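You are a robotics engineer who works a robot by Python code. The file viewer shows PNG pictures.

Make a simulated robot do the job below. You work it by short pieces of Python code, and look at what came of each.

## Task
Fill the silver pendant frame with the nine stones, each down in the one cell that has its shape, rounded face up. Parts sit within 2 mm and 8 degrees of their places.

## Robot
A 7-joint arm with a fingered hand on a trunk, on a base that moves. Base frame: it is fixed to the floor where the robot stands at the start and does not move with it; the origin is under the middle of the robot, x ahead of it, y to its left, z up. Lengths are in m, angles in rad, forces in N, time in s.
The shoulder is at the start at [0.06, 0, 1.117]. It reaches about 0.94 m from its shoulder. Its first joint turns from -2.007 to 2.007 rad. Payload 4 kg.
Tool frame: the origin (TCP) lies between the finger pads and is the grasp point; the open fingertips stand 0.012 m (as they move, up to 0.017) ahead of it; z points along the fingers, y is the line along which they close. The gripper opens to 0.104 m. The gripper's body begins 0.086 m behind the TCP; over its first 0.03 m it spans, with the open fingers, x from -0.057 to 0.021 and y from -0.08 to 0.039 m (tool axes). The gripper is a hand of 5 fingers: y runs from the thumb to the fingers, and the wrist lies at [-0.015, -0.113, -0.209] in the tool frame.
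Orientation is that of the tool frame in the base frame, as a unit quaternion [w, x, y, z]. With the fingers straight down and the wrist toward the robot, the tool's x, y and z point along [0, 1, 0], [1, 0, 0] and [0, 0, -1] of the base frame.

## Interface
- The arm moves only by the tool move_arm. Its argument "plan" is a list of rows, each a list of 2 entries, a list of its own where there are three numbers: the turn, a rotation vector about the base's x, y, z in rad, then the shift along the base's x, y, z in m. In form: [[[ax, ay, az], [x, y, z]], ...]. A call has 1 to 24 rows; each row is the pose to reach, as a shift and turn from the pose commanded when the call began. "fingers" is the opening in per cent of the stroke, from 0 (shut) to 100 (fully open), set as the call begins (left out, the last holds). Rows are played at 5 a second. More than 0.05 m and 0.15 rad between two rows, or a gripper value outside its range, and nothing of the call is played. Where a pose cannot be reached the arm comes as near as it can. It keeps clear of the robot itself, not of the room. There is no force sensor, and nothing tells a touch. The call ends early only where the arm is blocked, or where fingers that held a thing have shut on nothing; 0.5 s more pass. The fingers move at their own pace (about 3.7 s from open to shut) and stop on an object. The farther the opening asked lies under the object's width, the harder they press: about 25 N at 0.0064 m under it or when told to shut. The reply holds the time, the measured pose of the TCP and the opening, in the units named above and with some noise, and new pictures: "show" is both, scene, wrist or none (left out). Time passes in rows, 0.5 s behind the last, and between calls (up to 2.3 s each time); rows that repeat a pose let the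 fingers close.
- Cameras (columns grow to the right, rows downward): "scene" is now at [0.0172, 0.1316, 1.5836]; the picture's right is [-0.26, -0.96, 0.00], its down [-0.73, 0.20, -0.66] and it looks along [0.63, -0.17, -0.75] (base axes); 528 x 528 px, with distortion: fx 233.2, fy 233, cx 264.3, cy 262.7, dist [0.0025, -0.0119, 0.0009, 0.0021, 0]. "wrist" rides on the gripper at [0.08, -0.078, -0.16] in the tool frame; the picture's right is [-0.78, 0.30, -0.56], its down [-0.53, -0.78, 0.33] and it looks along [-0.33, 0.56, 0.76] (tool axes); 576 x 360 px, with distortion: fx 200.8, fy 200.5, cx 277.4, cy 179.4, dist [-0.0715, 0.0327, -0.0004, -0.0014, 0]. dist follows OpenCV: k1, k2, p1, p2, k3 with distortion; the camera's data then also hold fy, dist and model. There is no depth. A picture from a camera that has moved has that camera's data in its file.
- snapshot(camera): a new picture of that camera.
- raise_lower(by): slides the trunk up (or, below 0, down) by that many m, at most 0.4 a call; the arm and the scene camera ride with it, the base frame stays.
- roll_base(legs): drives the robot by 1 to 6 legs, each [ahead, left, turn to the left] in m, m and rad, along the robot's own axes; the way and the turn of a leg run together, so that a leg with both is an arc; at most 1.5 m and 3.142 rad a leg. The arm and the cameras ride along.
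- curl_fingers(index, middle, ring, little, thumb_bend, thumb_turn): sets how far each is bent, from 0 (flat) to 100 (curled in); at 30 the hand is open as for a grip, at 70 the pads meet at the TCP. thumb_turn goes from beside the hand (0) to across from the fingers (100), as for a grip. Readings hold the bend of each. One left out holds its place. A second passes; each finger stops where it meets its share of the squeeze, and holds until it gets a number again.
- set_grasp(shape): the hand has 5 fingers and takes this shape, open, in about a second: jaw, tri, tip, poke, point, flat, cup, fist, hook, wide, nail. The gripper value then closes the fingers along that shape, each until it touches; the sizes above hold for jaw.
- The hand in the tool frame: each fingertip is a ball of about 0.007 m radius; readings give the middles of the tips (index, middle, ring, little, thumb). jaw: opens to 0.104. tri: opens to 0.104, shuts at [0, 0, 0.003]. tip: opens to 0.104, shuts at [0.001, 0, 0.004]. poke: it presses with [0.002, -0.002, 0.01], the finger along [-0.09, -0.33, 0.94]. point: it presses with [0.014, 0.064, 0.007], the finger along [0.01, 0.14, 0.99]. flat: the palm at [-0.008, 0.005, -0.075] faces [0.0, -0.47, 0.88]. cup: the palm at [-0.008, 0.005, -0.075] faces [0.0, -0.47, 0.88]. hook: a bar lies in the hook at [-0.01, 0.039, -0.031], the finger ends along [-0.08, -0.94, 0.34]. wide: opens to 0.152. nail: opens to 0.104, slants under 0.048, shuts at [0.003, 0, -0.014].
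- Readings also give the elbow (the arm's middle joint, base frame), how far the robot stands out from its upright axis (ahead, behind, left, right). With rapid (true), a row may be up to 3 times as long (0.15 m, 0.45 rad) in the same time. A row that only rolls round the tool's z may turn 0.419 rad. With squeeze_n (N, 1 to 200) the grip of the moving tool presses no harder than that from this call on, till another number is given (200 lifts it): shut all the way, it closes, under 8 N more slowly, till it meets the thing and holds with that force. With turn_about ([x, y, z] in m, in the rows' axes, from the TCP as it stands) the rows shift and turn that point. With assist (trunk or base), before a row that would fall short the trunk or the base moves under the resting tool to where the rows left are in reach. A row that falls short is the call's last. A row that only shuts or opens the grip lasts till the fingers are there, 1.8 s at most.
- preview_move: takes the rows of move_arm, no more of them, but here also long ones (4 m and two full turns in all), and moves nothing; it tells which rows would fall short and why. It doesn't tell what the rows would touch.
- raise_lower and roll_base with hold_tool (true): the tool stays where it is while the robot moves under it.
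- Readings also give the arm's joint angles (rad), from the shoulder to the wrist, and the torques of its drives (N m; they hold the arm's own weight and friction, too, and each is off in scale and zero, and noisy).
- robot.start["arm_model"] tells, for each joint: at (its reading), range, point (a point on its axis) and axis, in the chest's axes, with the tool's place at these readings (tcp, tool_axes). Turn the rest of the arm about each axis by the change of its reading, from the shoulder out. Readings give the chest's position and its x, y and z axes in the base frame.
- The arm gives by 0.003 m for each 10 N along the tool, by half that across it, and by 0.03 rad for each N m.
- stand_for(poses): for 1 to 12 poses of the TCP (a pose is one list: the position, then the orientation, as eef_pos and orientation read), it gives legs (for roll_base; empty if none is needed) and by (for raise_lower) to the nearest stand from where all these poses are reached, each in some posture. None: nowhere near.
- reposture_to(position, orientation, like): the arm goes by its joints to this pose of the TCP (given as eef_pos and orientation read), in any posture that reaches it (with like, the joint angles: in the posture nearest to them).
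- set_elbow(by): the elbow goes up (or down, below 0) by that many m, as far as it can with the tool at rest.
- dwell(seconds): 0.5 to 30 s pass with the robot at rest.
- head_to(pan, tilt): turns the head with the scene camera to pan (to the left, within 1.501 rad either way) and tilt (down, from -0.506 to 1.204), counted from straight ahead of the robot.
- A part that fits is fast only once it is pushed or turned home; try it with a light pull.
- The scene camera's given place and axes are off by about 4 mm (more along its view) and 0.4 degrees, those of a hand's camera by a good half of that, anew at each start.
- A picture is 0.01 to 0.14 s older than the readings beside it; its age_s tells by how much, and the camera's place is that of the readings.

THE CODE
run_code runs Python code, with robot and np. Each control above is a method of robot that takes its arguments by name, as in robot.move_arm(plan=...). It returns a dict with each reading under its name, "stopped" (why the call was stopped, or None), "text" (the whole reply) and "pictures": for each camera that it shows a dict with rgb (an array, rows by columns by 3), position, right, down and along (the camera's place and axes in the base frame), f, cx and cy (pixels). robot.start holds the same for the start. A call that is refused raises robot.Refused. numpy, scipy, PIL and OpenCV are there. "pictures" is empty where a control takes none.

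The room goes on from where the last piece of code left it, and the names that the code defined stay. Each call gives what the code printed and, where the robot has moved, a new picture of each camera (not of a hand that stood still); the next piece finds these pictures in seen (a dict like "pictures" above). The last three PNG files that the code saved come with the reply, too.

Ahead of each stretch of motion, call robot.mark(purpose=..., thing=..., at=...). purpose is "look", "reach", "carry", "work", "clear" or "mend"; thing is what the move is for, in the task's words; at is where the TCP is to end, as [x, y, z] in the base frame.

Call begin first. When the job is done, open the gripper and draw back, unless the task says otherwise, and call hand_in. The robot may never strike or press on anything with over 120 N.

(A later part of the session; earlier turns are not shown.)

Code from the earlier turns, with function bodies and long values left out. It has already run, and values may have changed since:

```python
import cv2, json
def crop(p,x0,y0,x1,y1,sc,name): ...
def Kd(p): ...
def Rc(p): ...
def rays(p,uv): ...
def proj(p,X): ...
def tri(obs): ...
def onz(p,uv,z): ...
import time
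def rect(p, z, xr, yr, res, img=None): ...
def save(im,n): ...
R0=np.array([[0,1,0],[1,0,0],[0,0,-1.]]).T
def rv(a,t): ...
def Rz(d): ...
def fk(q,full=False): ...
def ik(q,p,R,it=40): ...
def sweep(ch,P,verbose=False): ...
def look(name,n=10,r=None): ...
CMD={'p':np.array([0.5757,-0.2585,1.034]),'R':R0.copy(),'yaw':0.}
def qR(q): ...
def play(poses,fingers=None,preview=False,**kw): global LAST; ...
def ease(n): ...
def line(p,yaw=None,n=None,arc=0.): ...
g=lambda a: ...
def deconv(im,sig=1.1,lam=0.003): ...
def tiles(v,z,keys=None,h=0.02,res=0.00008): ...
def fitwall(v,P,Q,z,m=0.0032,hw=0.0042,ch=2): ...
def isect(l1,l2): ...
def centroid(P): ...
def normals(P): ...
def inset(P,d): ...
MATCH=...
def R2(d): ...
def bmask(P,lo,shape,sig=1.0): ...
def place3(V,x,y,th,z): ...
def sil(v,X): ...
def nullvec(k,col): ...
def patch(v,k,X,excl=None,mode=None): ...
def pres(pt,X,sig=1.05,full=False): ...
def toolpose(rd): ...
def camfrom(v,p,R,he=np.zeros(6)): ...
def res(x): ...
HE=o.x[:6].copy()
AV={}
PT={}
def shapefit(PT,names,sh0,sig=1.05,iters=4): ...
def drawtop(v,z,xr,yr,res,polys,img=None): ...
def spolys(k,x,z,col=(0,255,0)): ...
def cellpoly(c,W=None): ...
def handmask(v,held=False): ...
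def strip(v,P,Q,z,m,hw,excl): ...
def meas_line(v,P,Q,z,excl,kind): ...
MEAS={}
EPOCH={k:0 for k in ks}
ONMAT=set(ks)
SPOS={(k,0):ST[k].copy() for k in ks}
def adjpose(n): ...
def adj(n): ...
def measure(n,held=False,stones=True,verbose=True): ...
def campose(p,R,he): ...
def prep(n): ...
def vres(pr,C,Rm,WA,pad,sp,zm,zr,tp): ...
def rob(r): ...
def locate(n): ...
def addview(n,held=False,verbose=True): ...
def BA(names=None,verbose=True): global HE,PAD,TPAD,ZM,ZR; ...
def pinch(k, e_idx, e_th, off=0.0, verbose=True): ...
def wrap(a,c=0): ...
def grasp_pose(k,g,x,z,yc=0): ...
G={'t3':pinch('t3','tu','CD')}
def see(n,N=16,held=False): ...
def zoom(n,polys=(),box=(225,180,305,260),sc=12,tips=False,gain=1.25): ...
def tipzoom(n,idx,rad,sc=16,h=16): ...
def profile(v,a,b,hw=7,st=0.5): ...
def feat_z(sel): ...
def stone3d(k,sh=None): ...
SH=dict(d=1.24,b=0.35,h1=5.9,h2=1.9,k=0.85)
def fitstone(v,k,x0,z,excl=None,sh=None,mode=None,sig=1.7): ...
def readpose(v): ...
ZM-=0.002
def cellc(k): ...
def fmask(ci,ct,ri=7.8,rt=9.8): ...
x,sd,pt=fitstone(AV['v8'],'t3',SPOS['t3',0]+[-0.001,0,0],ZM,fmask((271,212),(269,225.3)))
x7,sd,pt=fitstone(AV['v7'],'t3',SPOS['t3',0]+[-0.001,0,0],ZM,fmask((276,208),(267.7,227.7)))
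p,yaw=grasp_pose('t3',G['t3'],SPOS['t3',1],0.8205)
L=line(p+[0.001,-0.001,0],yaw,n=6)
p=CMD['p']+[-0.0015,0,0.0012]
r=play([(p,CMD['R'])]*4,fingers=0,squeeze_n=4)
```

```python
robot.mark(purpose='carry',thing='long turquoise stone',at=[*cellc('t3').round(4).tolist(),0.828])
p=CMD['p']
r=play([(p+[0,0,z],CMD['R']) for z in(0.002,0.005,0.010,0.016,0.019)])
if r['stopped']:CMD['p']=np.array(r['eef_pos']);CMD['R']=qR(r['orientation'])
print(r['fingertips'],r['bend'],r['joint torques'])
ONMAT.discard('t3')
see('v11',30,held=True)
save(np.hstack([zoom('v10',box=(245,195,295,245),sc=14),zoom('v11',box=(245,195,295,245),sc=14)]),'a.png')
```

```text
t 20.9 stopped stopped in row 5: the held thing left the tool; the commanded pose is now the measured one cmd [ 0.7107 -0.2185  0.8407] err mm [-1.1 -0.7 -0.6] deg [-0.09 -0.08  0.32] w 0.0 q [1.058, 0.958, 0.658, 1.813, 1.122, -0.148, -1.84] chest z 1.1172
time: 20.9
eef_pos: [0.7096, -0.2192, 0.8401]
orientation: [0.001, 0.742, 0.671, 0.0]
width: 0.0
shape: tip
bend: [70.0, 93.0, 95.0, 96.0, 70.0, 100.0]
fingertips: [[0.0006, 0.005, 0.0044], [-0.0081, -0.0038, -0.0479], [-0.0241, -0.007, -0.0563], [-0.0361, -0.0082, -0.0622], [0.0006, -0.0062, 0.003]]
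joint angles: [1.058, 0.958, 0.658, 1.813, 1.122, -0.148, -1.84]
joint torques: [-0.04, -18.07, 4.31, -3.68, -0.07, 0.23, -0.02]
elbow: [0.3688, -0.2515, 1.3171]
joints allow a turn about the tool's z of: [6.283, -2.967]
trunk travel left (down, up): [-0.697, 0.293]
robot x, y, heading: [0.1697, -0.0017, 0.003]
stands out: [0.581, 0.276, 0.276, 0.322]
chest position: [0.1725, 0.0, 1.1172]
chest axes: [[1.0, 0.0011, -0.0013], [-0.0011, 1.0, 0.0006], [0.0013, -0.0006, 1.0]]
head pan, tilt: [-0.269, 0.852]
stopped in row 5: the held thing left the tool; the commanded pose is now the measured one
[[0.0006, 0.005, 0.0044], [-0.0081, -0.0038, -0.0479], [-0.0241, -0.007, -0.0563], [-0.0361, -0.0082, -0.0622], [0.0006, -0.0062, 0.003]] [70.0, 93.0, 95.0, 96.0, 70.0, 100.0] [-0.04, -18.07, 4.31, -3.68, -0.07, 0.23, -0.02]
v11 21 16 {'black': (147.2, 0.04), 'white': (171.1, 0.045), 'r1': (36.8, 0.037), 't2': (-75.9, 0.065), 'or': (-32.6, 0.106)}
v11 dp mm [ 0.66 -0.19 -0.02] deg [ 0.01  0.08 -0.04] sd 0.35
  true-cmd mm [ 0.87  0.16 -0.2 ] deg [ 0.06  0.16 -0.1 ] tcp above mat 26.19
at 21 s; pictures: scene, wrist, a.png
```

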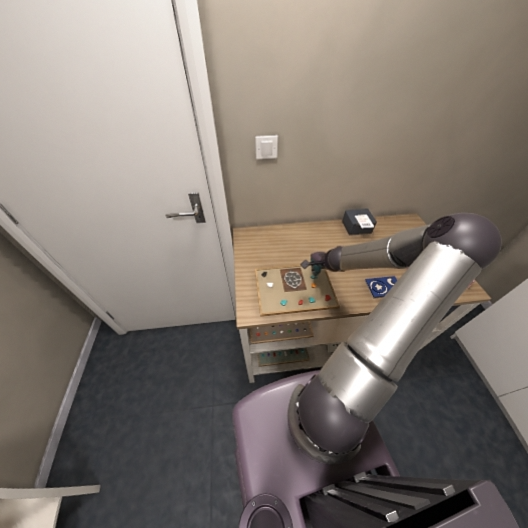

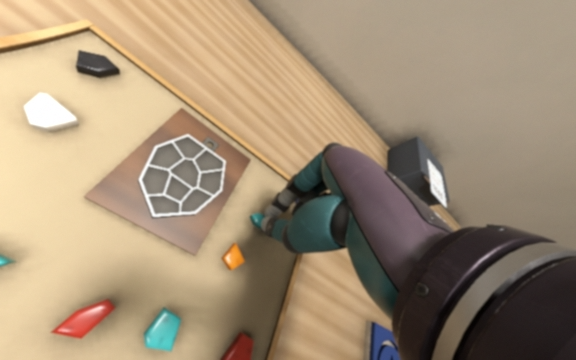

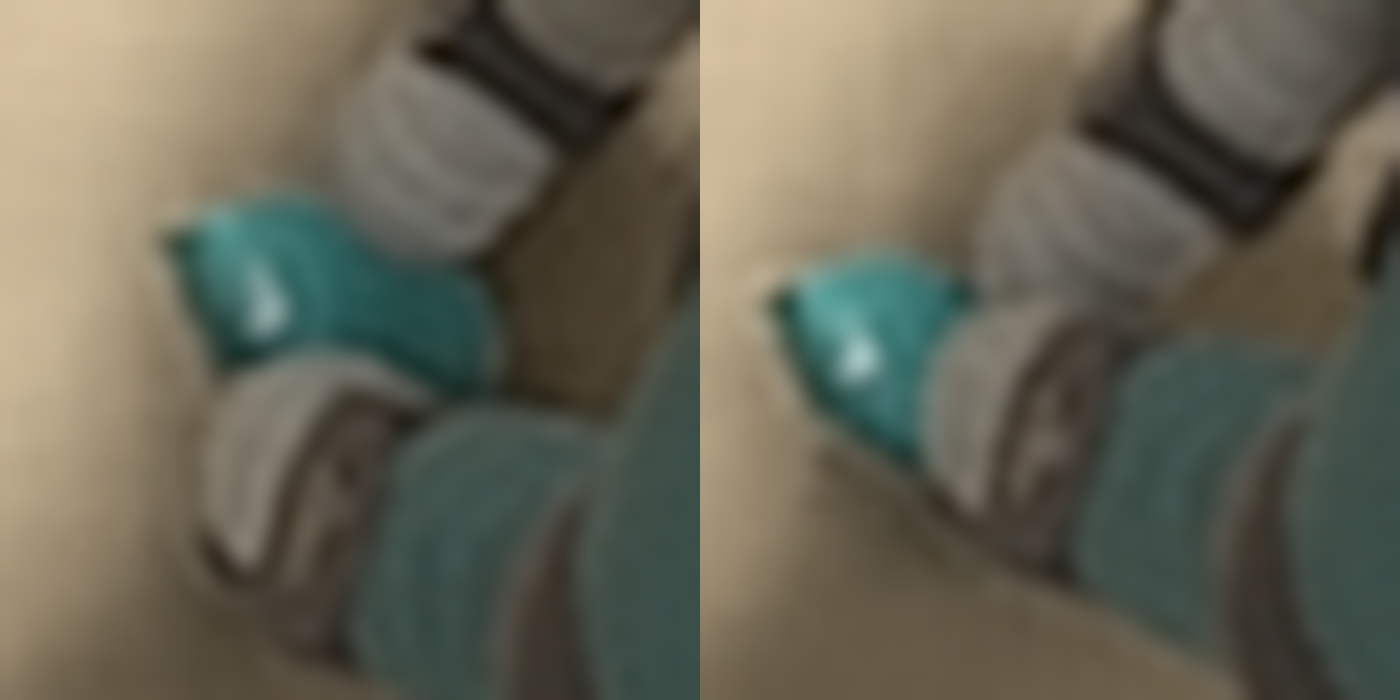

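```python
x,sd,pt=fitstone(AV['v11'],'t3',SPOS['t3',1],ZM,fmask((271.5,211.7),(269.5,225)));print(x,sd,SPOS['t3',1])
EPOCH['t3']=2;SPOS['t3',2]=np.r_[x[:2],-77.];ONMAT.add('t3')
p,yaw=grasp_pose('t3',G['t3'],SPOS['t3',2],ZM+0.0106);print(p,yaw)
robot.mark(purpose='mend',thing='long turquoise stone',at=p.round(4).tolist())
L=line(p+[0,0,0],yaw,n=5)
r=play([(CMD['p'],CMD['R'])]+L,fingers=20,squeeze_n=2);CMD['yaw']=yaw
print(r['fingertips'],r['bend'],r['joint torques'])
see('v12')
save(np.hstack([zoom('v12',sc=9),zoom('v12',spolys('t3',SPOS['t3',2],ZM),tips=True,sc=9)]),'a.png')
print(PT['v12','t3'][0],adjpose('v12')[0])
```

```text
[  0.7096  -0.219  -69.5215] 0.041099013736969676 [  0.711   -0.2173 -78.    ]
[ 0.7098 -0.2192  0.8243] -5.06983192228148
t 23.2 stopped None cmd [ 0.7098 -0.2192  0.8243] err mm [ 0.4 -0.2  0.5] deg [ 0.01  0.16 -0.2 ] w 0.0208 q [1.079, 1.018, 0.684, 1.798, 1.058, -0.176, -1.829] chest z 1.1172
[[0.001, 0.017, 0.0038], [-0.009, -0.0035, -0.0469], [-0.0243, -0.0078, -0.0558], [-0.0361, -0.0082, -0.0622], [0.0002, -0.0188, 0.0025]] [62.0, 93.0, 95.0, 96.0, 62.0, 100.0] [0.65, -17.6, 4.97, -3.3, -0.23, 0.14, 0.02]
v12 21 16 {'black': (146.8, 0.046), 'white': (171.3, 0.05), 'r1': (36.7, 0.045), 'or': (-32.8, 0.078), 't3': (-69.3, 0.023)}
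v12 dp mm [ 0.35 -0.53 -0.11] deg [-0.05  0.04 -0.06] sd 0.48
  true-cmd mm [ 1.09 -0.49  0.29] deg [-0.01  0.15 -0.28] tcp above mat 10.89
[  0.7093  -0.2191 -69.326 ] [ 0.7109 -0.2196  0.8246]
at 23 s; pictures: scene, wrist, a.png
```

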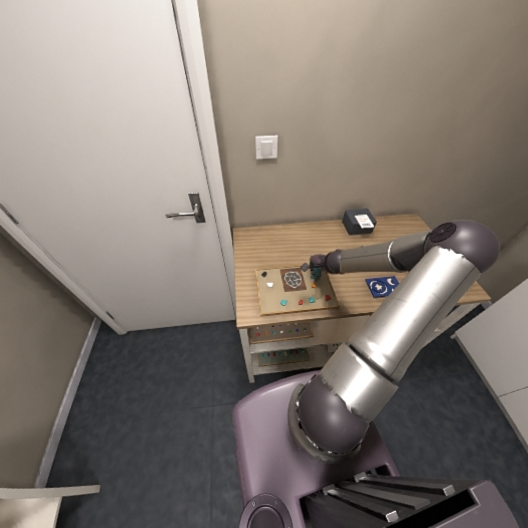

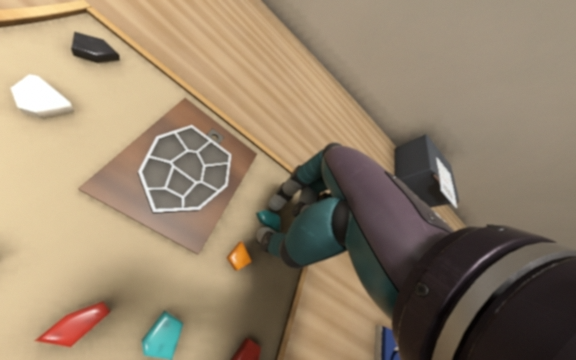

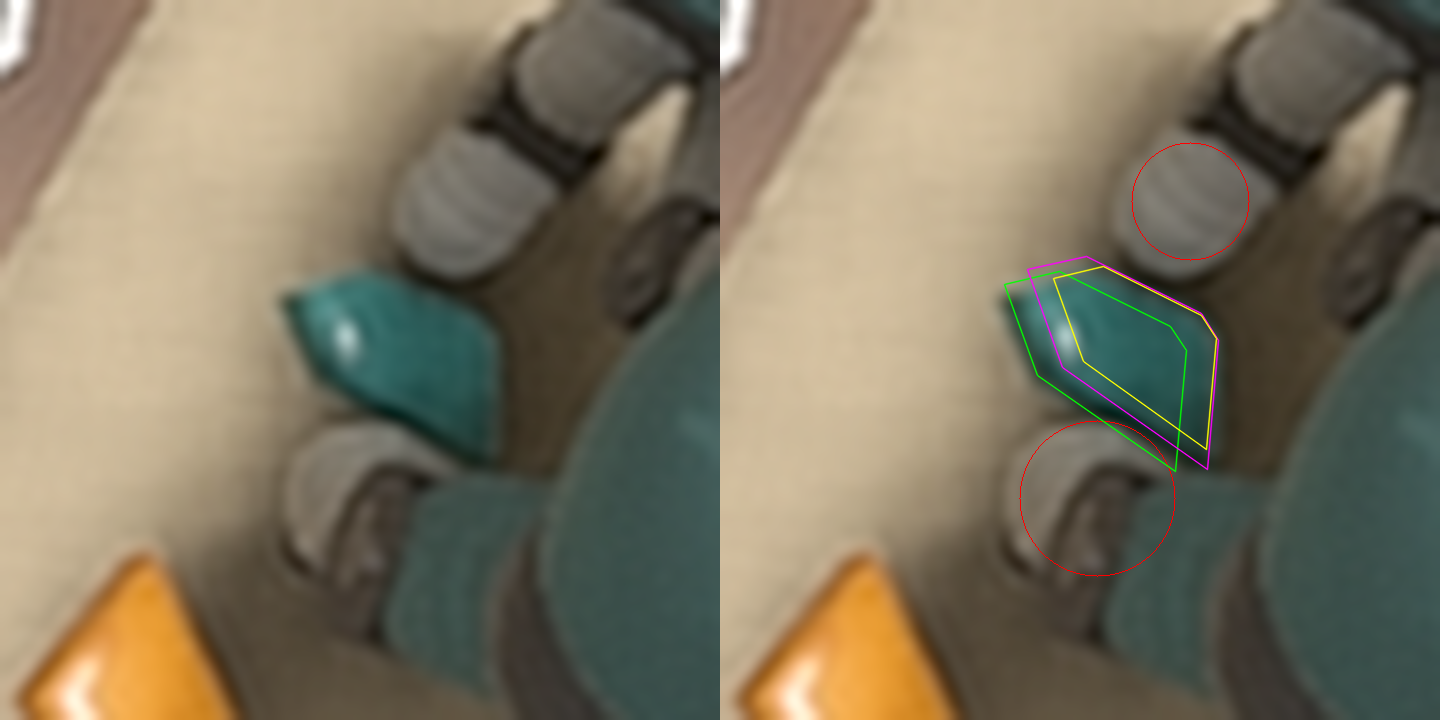

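```python
SPOS['t3',2]=PT['v12','t3'][0].copy()
p=CMD['p']+[-0.0012,0,-0.0004];yaw=2.0
r=play([(p,Rz(yaw)@R0)]*4,fingers=0,squeeze_n=2);CMD['yaw']=yaw
print(r['fingertips'],r['bend'],r['joint torques'])
see('v13',30,held=True)
save(np.hstack([zoom('v10',box=(245,195,295,245),sc=14),zoom('v13',box=(245,195,295,245),sc=14)]),'a.png')
```

```text
t 24.4 stopped None cmd [ 0.7086 -0.2192  0.8239] err mm [1.  0.9 0.5] deg [-0.    0.16 -0.06] w 0.0102 q [1.007, 0.972, 0.559, 1.772, 1.08, -0.002, -1.894] chest z 1.1172
[[0.0004, 0.0112, 0.0036], [-0.0089, -0.0031, -0.0499], [-0.025, -0.0069, -0.0584], [-0.0364, -0.0079, -0.0635], [0.0004, -0.0141, 0.003]] [67.0, 95.0, 97.0, 98.0, 65.0, 100.0] [-0.25, -18.03, 3.38, -3.23, 0.09, 0.33, 0.04]
v13 21 15 {'black': (147.1, 0.036), 'white': (171.5, 0.048), 'r1': (37.0, 0.034), 't2': (-76.0, 0.066), 'or': (-32.5, 0.08)}
v13 dp mm [-0.26 -0.2   0.14] deg [-0.06 -0.05 -0.07] sd 0.58
  true-cmd mm [0.79 0.72 0.67] deg [-0.08  0.13 -0.16] tcp above mat 10.87
at 24 s; pictures: scene, wrist, a.png
```

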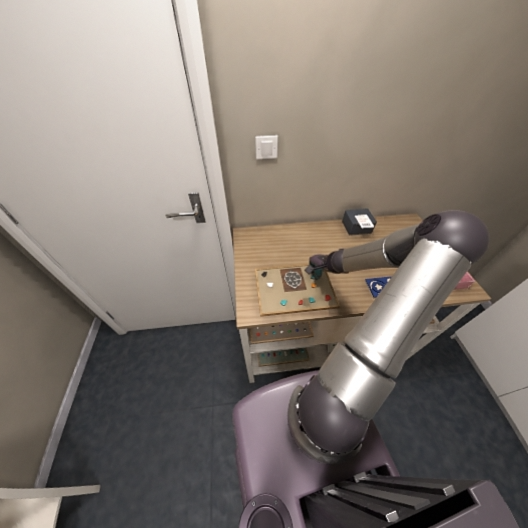

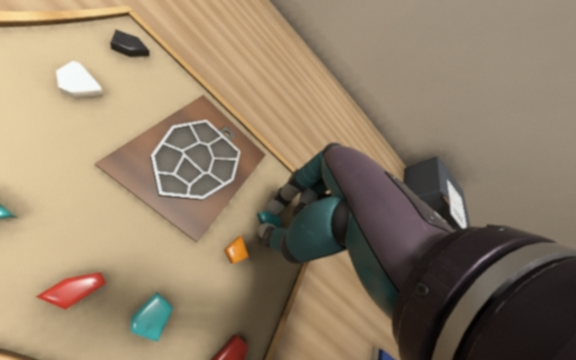

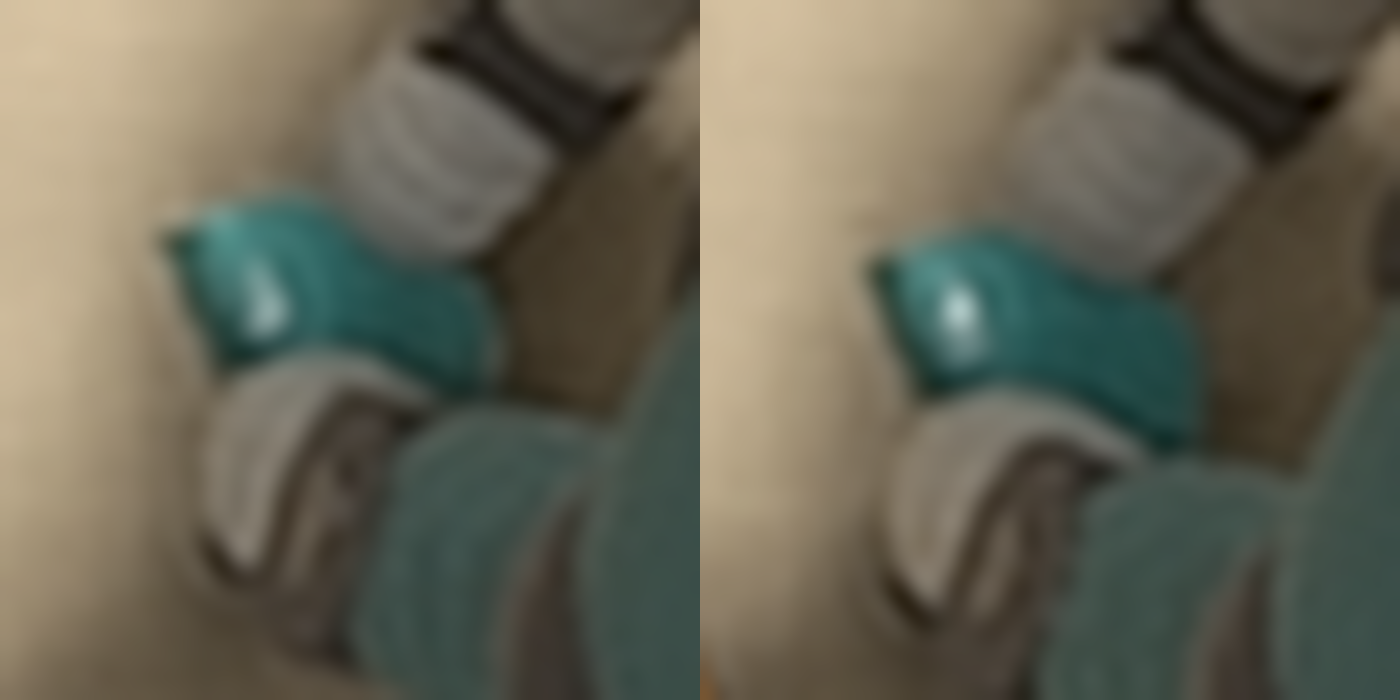

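```python
robot.mark(purpose='carry',thing='long turquoise stone',at=[*cellc('t3').round(4).tolist(),0.828])
p=CMD['p']
r=play([(p+[0,0,z],CMD['R']) for z in(0.002,0.006,0.012,0.016)])
if r['stopped']:CMD['p']=np.array(r['eef_pos']);CMD['R']=qR(r['orientation'])
print(r['fingertips'],r['bend'],r['joint torques'])
ONMAT.discard('t3')
see('v14',30,held=True)
save(np.hstack([zoom('v13',box=(245,195,295,245),sc=14),zoom('v14',box=(245,195,295,245),sc=14)]),'a.png')
```

```text
t 25.8 stopped stopped in row 4: the held thing left the tool; the commanded pose is now the measured one cmd [ 0.7086 -0.2192  0.8399] err mm [-0.1  1.1  0.7] deg [-0.    0.16 -0.06] w 0.0001 q [0.963, 0.906, 0.501, 1.787, 1.096, 0.049, -1.854] chest z 1.1172
time: 25.8
eef_pos: [0.7085, -0.2181, 0.8406]
orientation: [-0.001, 0.695, 0.719, -0.001]
width: 0.0001
shape: tip
bend: [68.0, 93.0, 95.0, 96.0, 70.0, 100.0]
fingertips: [[0.0018, 0.0038, 0.0035], [-0.009, -0.0034, -0.0472], [-0.0254, -0.0071, -0.0557], [-0.0373, -0.0081, -0.0624], [-0.0001, -0.0082, 0.0042]]
joint angles: [0.963, 0.906, 0.501, 1.787, 1.096, 0.049, -1.854]
joint torques: [-0.34, -18.58, 3.15, -3.92, 0.09, 0.33, 0.02]
elbow: [0.3879, -0.2242, 1.3333]
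joints allow a turn about the tool's z of: [6.283, -2.967]
trunk travel left (down, up): [-0.697, 0.293]
robot x, y, heading: [0.1697, -0.0017, 0.003]
stands out: [0.58, 0.276, 0.276, 0.3]
chest position: [0.1726, 0.0, 1.1172]
chest axes: [[1.0, 0.0011, -0.0013], [-0.0011, 1.0, 0.0006], [0.0013, -0.0006, 1.0]]
head pan, tilt: [-0.269, 0.852]
stopped in row 4: the held thing left the tool; the commanded pose is now the measured one
[[0.0018, 0.0038, 0.0035], [-0.009, -0.0034, -0.0472], [-0.0254, -0.0071, -0.0557], [-0.0373, -0.0081, -0.0624], [-0.0001, -0.0082, 0.0042]] [68.0, 93.0, 95.0, 96.0, 70.0, 100.0] [-0.34, -18.58, 3.15, -3.92, 0.09, 0.33, 0.02]
v14 21 16 {'black': (147.2, 0.035), 'white': (171.4, 0.041), 'r1': (36.8, 0.031), 't2': (-75.9, 0.061), 'or': (-32.0, 0.113)}
v14 dp mm [ 0.04  0.04 -0.22] deg [-0.08 -0.01 -0.04] sd 0.59
  true-cmd mm [-0.13  0.47 -0.41] deg [-0.08  0.01 -0.1 ] tcp above mat 26.49
at 26 s; pictures: scene, wrist, a.png
```

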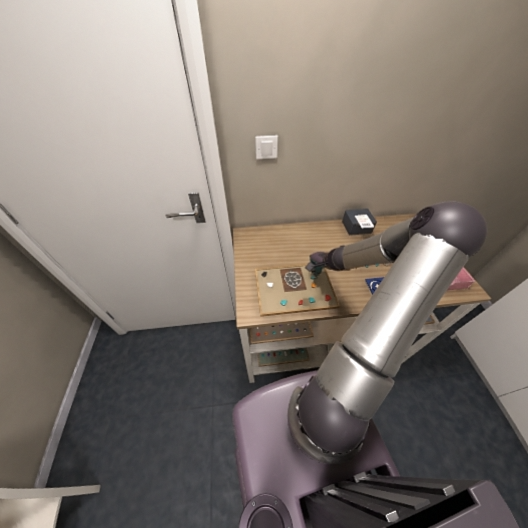

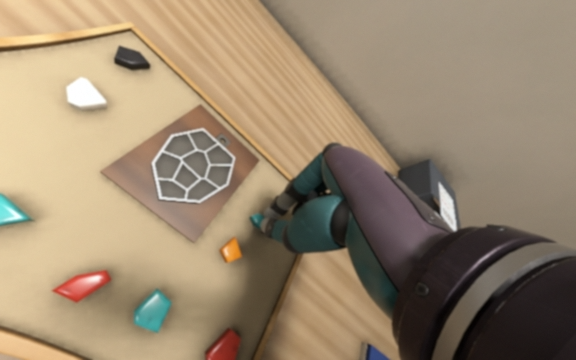

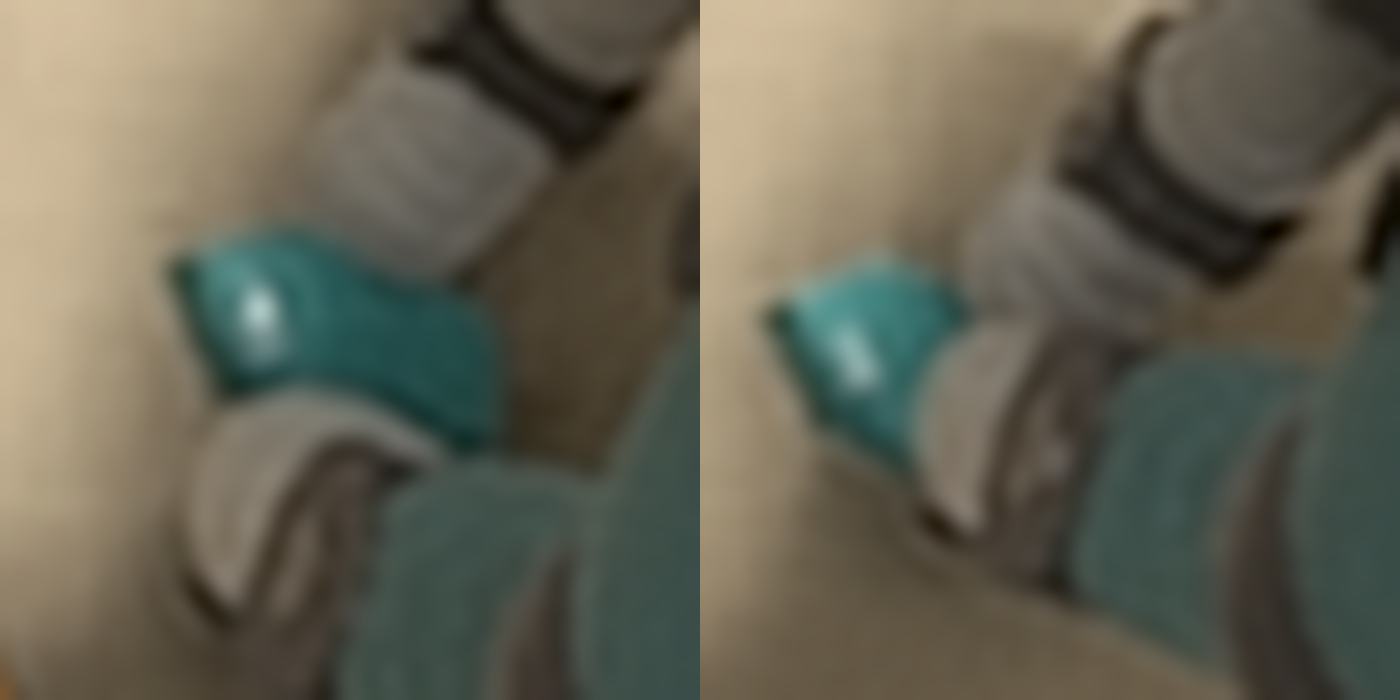

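```python
x,sd,pt=fitstone(AV['v14'],'t3',SPOS['t3',2],ZM,fmask((271,212),(269,225.3)));print(x,sd,SPOS['t3',2])
EPOCH['t3']=3;SPOS['t3',3]=x.copy();ONMAT.add('t3')
robot.mark(purpose='mend',thing='long turquoise stone',at=[0.709,-0.222,0.81])
r=robot.set_grasp(shape='nail');print(r['fingertips'],r['bend'],r['width'],r['eef_pos'])
r=play(line(CMD['p']+[0,-0.0025,-0.004],n=8),fingers=23,squeeze_n=200)
print(r['fingertips'],r['bend'],r['joint torques'])
see('v15',40)
save(np.hstack([zoom('v15',box=(240,175,320,255),sc=9),zoom('v15',spolys('t3',SPOS['t3',3],ZM),box=(240,175,320,255),tips=True,sc=9)]),'a.png')
```

```text
[  0.7073  -0.218  -58.1673] 0.04013412243597217 [  0.7093  -0.2191 -69.326 ]
[[-0.0003, 0.0562, 0.0029], [-0.009, -0.0034, -0.0472], [-0.0254, -0.0071, -0.0557], [-0.0368, -0.0075, -0.062], [0.0001, -0.057, 0.0021]] [32.0, 93.0, 95.0, 96.0, 34.0, 98.0] 0.0964 [0.7085, -0.2183, 0.8406]
t 29.0 stopped None cmd [ 0.7085 -0.2206  0.8366] err mm [-0.2  0.5 -0.7] deg [-0.    0.16 -0.06] w 0.0228 q [0.972, 0.92, 0.506, 1.78, 1.089, 0.045, -1.861] chest z 1.1172
[[0.0032, 0.0172, -0.014], [-0.009, -0.0045, -0.0484], [-0.0254, -0.0071, -0.0557], [-0.0368, -0.0075, -0.062], [0.002, -0.0195, -0.0146]] [72.0, 93.0, 95.0, 96.0, 50.0, 100.0] [-0.19, -18.6, 3.29, -3.97, 0.05, 0.33, 0.04]
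v15 20 16 {'black': (146.9, 0.036), 'white': (171.4, 0.041), 'r1': (37.0, 0.035), 't2': (-75.8, 0.064), 'or': (-31.8, 0.099), 't3': (-62.0, 0.031)}
v15 dp mm [ 0.36 -0.1   0.14] deg [-0.07 -0.01 -0.05] sd 0.61
  true-cmd mm [-0.01  0.55 -0.06] deg [-0.1   0.17 -0.14] tcp above mat 22.84
at 29 s; pictures: scene, wrist, a.png
```

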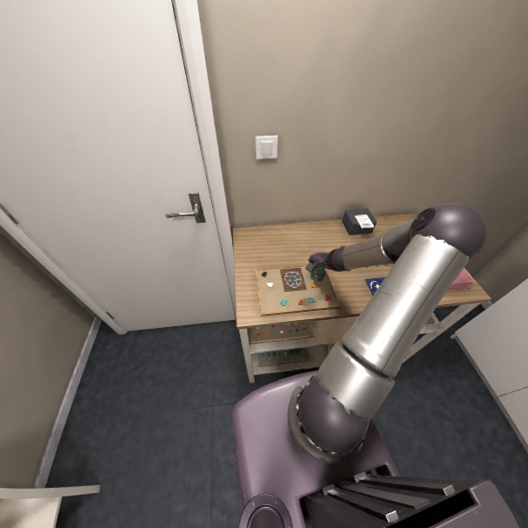

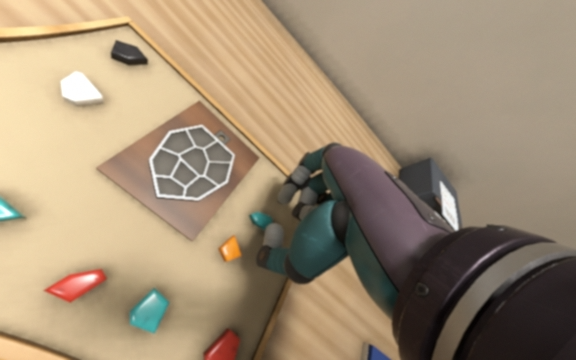

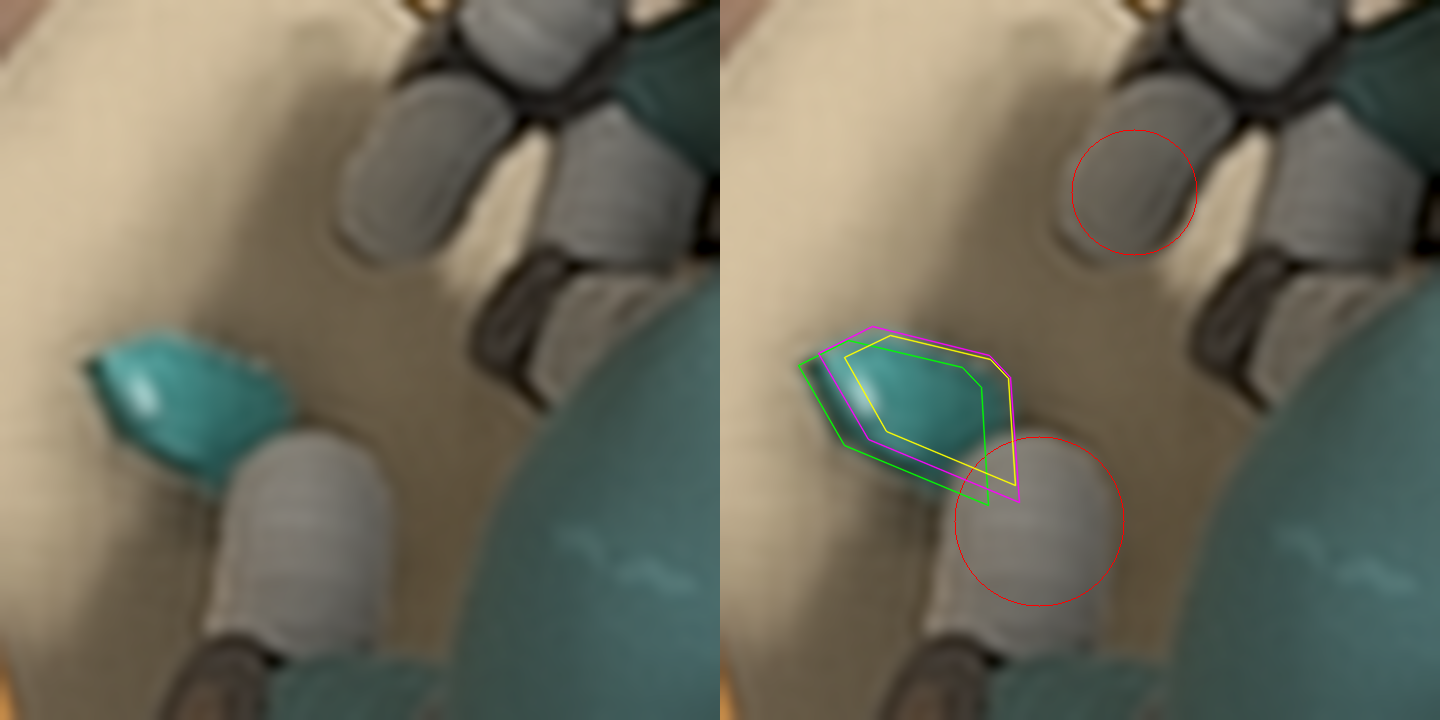

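```python
SPOS['t3',3]=PT['v15','t3'][0].copy()
PC=np.array([0.0038,-0.001,0])
def grasp_pose(k,g,x,z,yc=0):
    yaw=wrap(g[1]+x[2],yc);R=Rz(yaw)@R0;return np.r_[x[:2]+R2(x[2])@g[0],z]-R@PC,yaw
_hm_tip=handmask
def handmask(v,held=False):
    if v['read']['shape']!='nail':return _hm_tip(v,held)
    c=camfrom(v,np.zeros(3),np.eye(3),HE);m=np.zeros((360,576),np.uint8)
    cv2.fillPoly(m,[np.array([(330,140),(576,140),(576,360),(350,360),(345,262),(300,290),(283,280),(285,240),(290,210),(288,172),(302,152)])],1)
    ft=np.array(v['read']['fingertips']);uv=(proj(c,ft[[0,4]])+[-1,0.5]).round().astype(int);T=lambda a:tuple(map(int,a))
    cv2.line(m,T(uv[0]),(303,168),1,19);cv2.line(m,T(uv[1]),T(uv[1]+[-6,25]),1,24);cv2.line(m,T(uv[1]+[-6,25]),(295,268),1,26)
    if held: cv2.circle(m,T(proj(c,[[0.003,0,-0.01]])[0].round()),21,1,-1)
    return m>0
p,yaw=grasp_pose('t3',G['t3'],SPOS['t3',3],ZM-0.007);print(p,yaw)
r=play(line(p,yaw,n=6));CMD['yaw']=yaw
print(r['fingertips'],r['bend'],r['joint torques'])
see('v16',30)
BOX=(248,183,308,243)
save(np.hstack([zoom('v16',box=BOX),zoom('v16',spolys('t3',SPOS['t3',3],ZM),box=BOX,tips=True)]),'a.png')
```

```text
[ 0.7085 -0.2212  0.8067] 9.973590494984194
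t 30.5 stopped None cmd [ 0.7085 -0.2212  0.8067] err mm [-3.3  1.  -0.6] deg [-0.16 -0.01 -0.32] w 0.0241 q [0.986, 1.011, 0.496, 1.724, 0.998, 0.12, -1.936] chest z 1.1172
[[0.0024, 0.019, -0.0133], [-0.0092, -0.0035, -0.0473], [-0.025, -0.0075, -0.0549], [-0.0366, -0.0078, -0.0606], [0.002, -0.0201, -0.0146]] [71.0, 93.0, 95.0, 96.0, 50.0, 100.0] [-0.02, -18.34, 3.59, -3.8, 0.03, 0.37, -0.05]
v16 21 16 {'black': (147.2, 0.037), 'white': (171.3, 0.045), 'r1': (37.3, 0.033), 't2': (-76.1, 0.057), 'or': (-31.3, 0.075), 't3': (-54.7, 0.041)}
v16 dp mm [1.37 0.93 1.32] deg [-0.02 -0.18 -0.04] sd 1.17
  true-cmd mm [-1.81  1.68  0.82] deg [-0.13 -0.17 -0.36] tcp above mat -6.18
at 31 s; pictures: scene, wrist, a.png
```

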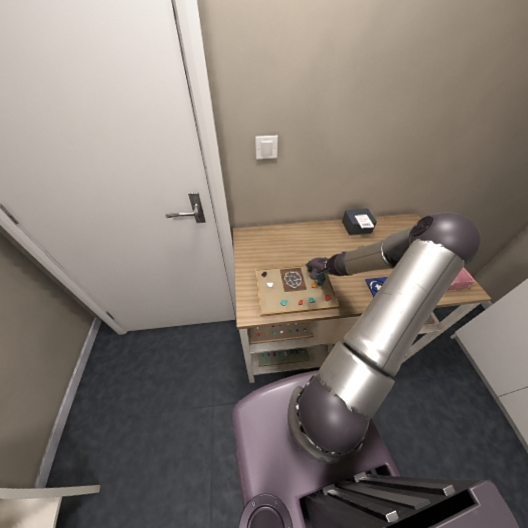

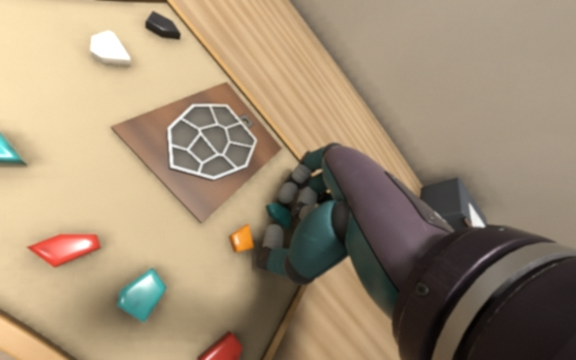

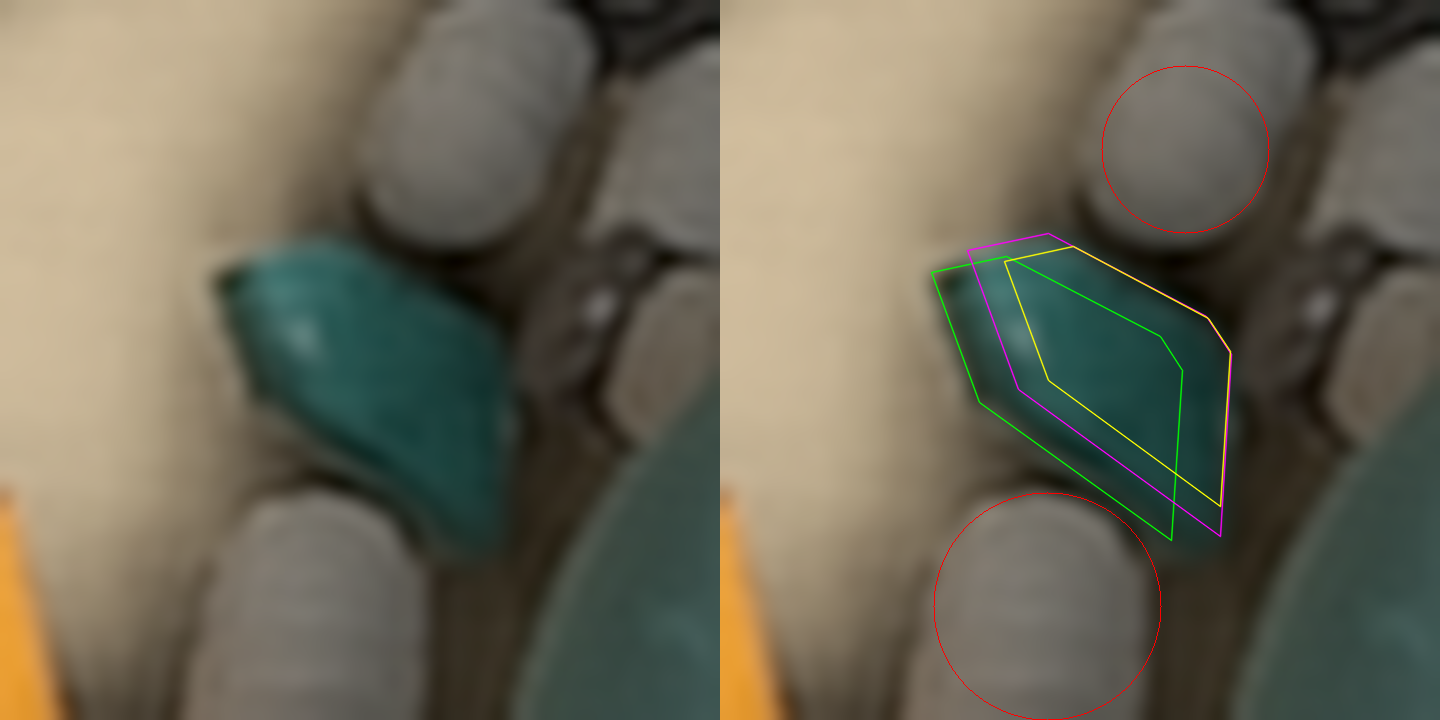

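```python
t0=time.time()
BA(verbose=False)
for n in MEAS:measure(n,verbose=False)
BA()
print(time.time()-t0)
for k in('t3','black','r1','t2','t1'):
    use={u:x for u,x in PT.items() if u[1]==k and u[0] in('v0','v1','v2','v3','v6','v9','v12','v16') and u!=('v0','black')}
    print(k,len(use));sh,xs=shapefit(use,['d','h1','h2'],dict(SH),1.7,5);print({u[0]:round(float(x[2]),1) for u,x in xs.items()})
x=PT['v16','t3'][0];print(x)
pt=PT['v16','t3'][1];J=cv2.resize((pt['J']/pt['sc']*170+40).astype(np.float32),None,fx=12,fy=12,interpolation=cv2.INTER_CUBIC)
save(zoom('v16',spolys('t3',x,ZM),box=BOX,gain=1.7,sc=14),'a.png');save(J,'b.png')
```

```text
HE [0.1  2.38 0.11] [ 0.2  -0.18  0.12] sd [1.01 1.02 2.  ] ZM 0.8137+-0.0020 ridge +3.79 pad 0.42 rms 0.56
HE [-0.5   2.91  0.13] [ 0.21 -0.15  0.14] sd [1.01 1.02 2.  ] ZM 0.8137+-0.0020 ridge +4.48 pad 0.78 rms 0.59
v0 [ 0.33 -0.19  0.37] [ 0.03 -0.1   0.03] sd 1.26
v1 [-0.43  0.16  0.25] [ 0.03 -0.09  0.02] sd 1.20
v2 [-0.11  0.11 -0.5 ] [-0.06  0.07  0.03] sd 0.55
v3 [ 0.38 -0.06  0.41] [-0.01  0.02 -0.07] sd 0.44
v4 [ 0.02 -0.01 -0.08] [0.   0.03 0.06] sd 0.36
v5 [-0.1   0.61 -0.27] [0.02 0.01 0.04] sd 0.53
v6 [-0.4   0.46  0.17] [ 0.03 -0.03  0.02] sd 0.36
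v7 [-0.97 -0.04 -0.2 ] [0.02 0.   0.05] sd 0.39
v8 [ 0.33 -0.12 -0.29] [-0.08  0.03  0.04] sd 0.42
v9 [-0.35 -0.49  0.81] [ 0.06 -0.01 -0.03] sd 0.42
v10 [ 0.43 -0.12 -1.26] [-0.06  0.11 -0.02] sd 0.33
v11 [0.55 0.03 0.03] [-0.    0.05 -0.02] sd 0.32
v12 [ 0.2  -0.36 -0.16] [-0.02  0.04 -0.05] sd 0.44
v13 [-0.55 -0.27  0.02] [-0.   -0.01 -0.04] sd 0.36
v14 [-0.24 -0.01 -0.31] [-0.04 -0.01 -0.02] sd 0.51
v15 [ 0.06 -0.17  0.11] [-0.03  0.01 -0.02] sd 0.49
v16 [0.95 0.59 0.93] [ 0.12 -0.05 -0.03] sd 0.66
6.774773597717285
t3 8
{'d': 1.49, 'b': 0.35, 'h1': 7.38, 'h2': 0.26, 'k': 0.85, 'sig': 1.7} 0.025827082126885906 [0.084  0.3183 2.4502]
{'v0': -78.2, 'v1': -77.2, 'v2': -79.9, 'v3': -78.5, 'v6': -78.1, 'v9': -75.2, 'v12': -71.4, 'v16': -56.1}
black 7
{'d': 1.42, 'b': 0.35, 'h1': 5.9, 'h2': 1.77, 'k': 0.85, 'sig': 1.7} 0.038406368573574344 [0.0267 0.0918 0.0533]
{'v1': 146.0, 'v2': 147.5, 'v3': 146.9, 'v6': 147.0, 'v9': 147.0, 'v12': 146.5, 'v16': 146.8}
r1 6
{'d': 1.37, 'b': 0.35, 'h1': 7.15, 'h2': 0.43, 'k': 0.85, 'sig': 1.7} 0.03329499658954912 [0.0241 0.2013 3.1586]
{'v0': 37.4, 'v1': 37.5, 'v2': 37.3, 'v3': 36.6, 'v12': 36.5, 'v16': 37.3}
t2 5
{'d': 1.11, 'b': 0.35, 'h1': 6.27, 'h2': 1.9, 'k': 0.85, 'sig': 1.7} 0.03637640106462831 [0.0413 0.3886 3.451 ]
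{'v0': -76.8, 'v1': -76.0, 'v2': -75.7, 'v3': -75.8, 'v16': -75.8}
t1 3
{'d': 0.85, 'b': 0.35, 'h1': 3.66, 'h2': 1.9, 'k': 0.85, 'sig': 1.7} 0.025519828412165484 [0.0496 0.3364 2.421 ]
{'v0': -58.9, 'v1': -56.7, 'v2': -57.0}
[  0.709   -0.2191 -54.6719]
at 31 s; pictures: a.png, b.png
```

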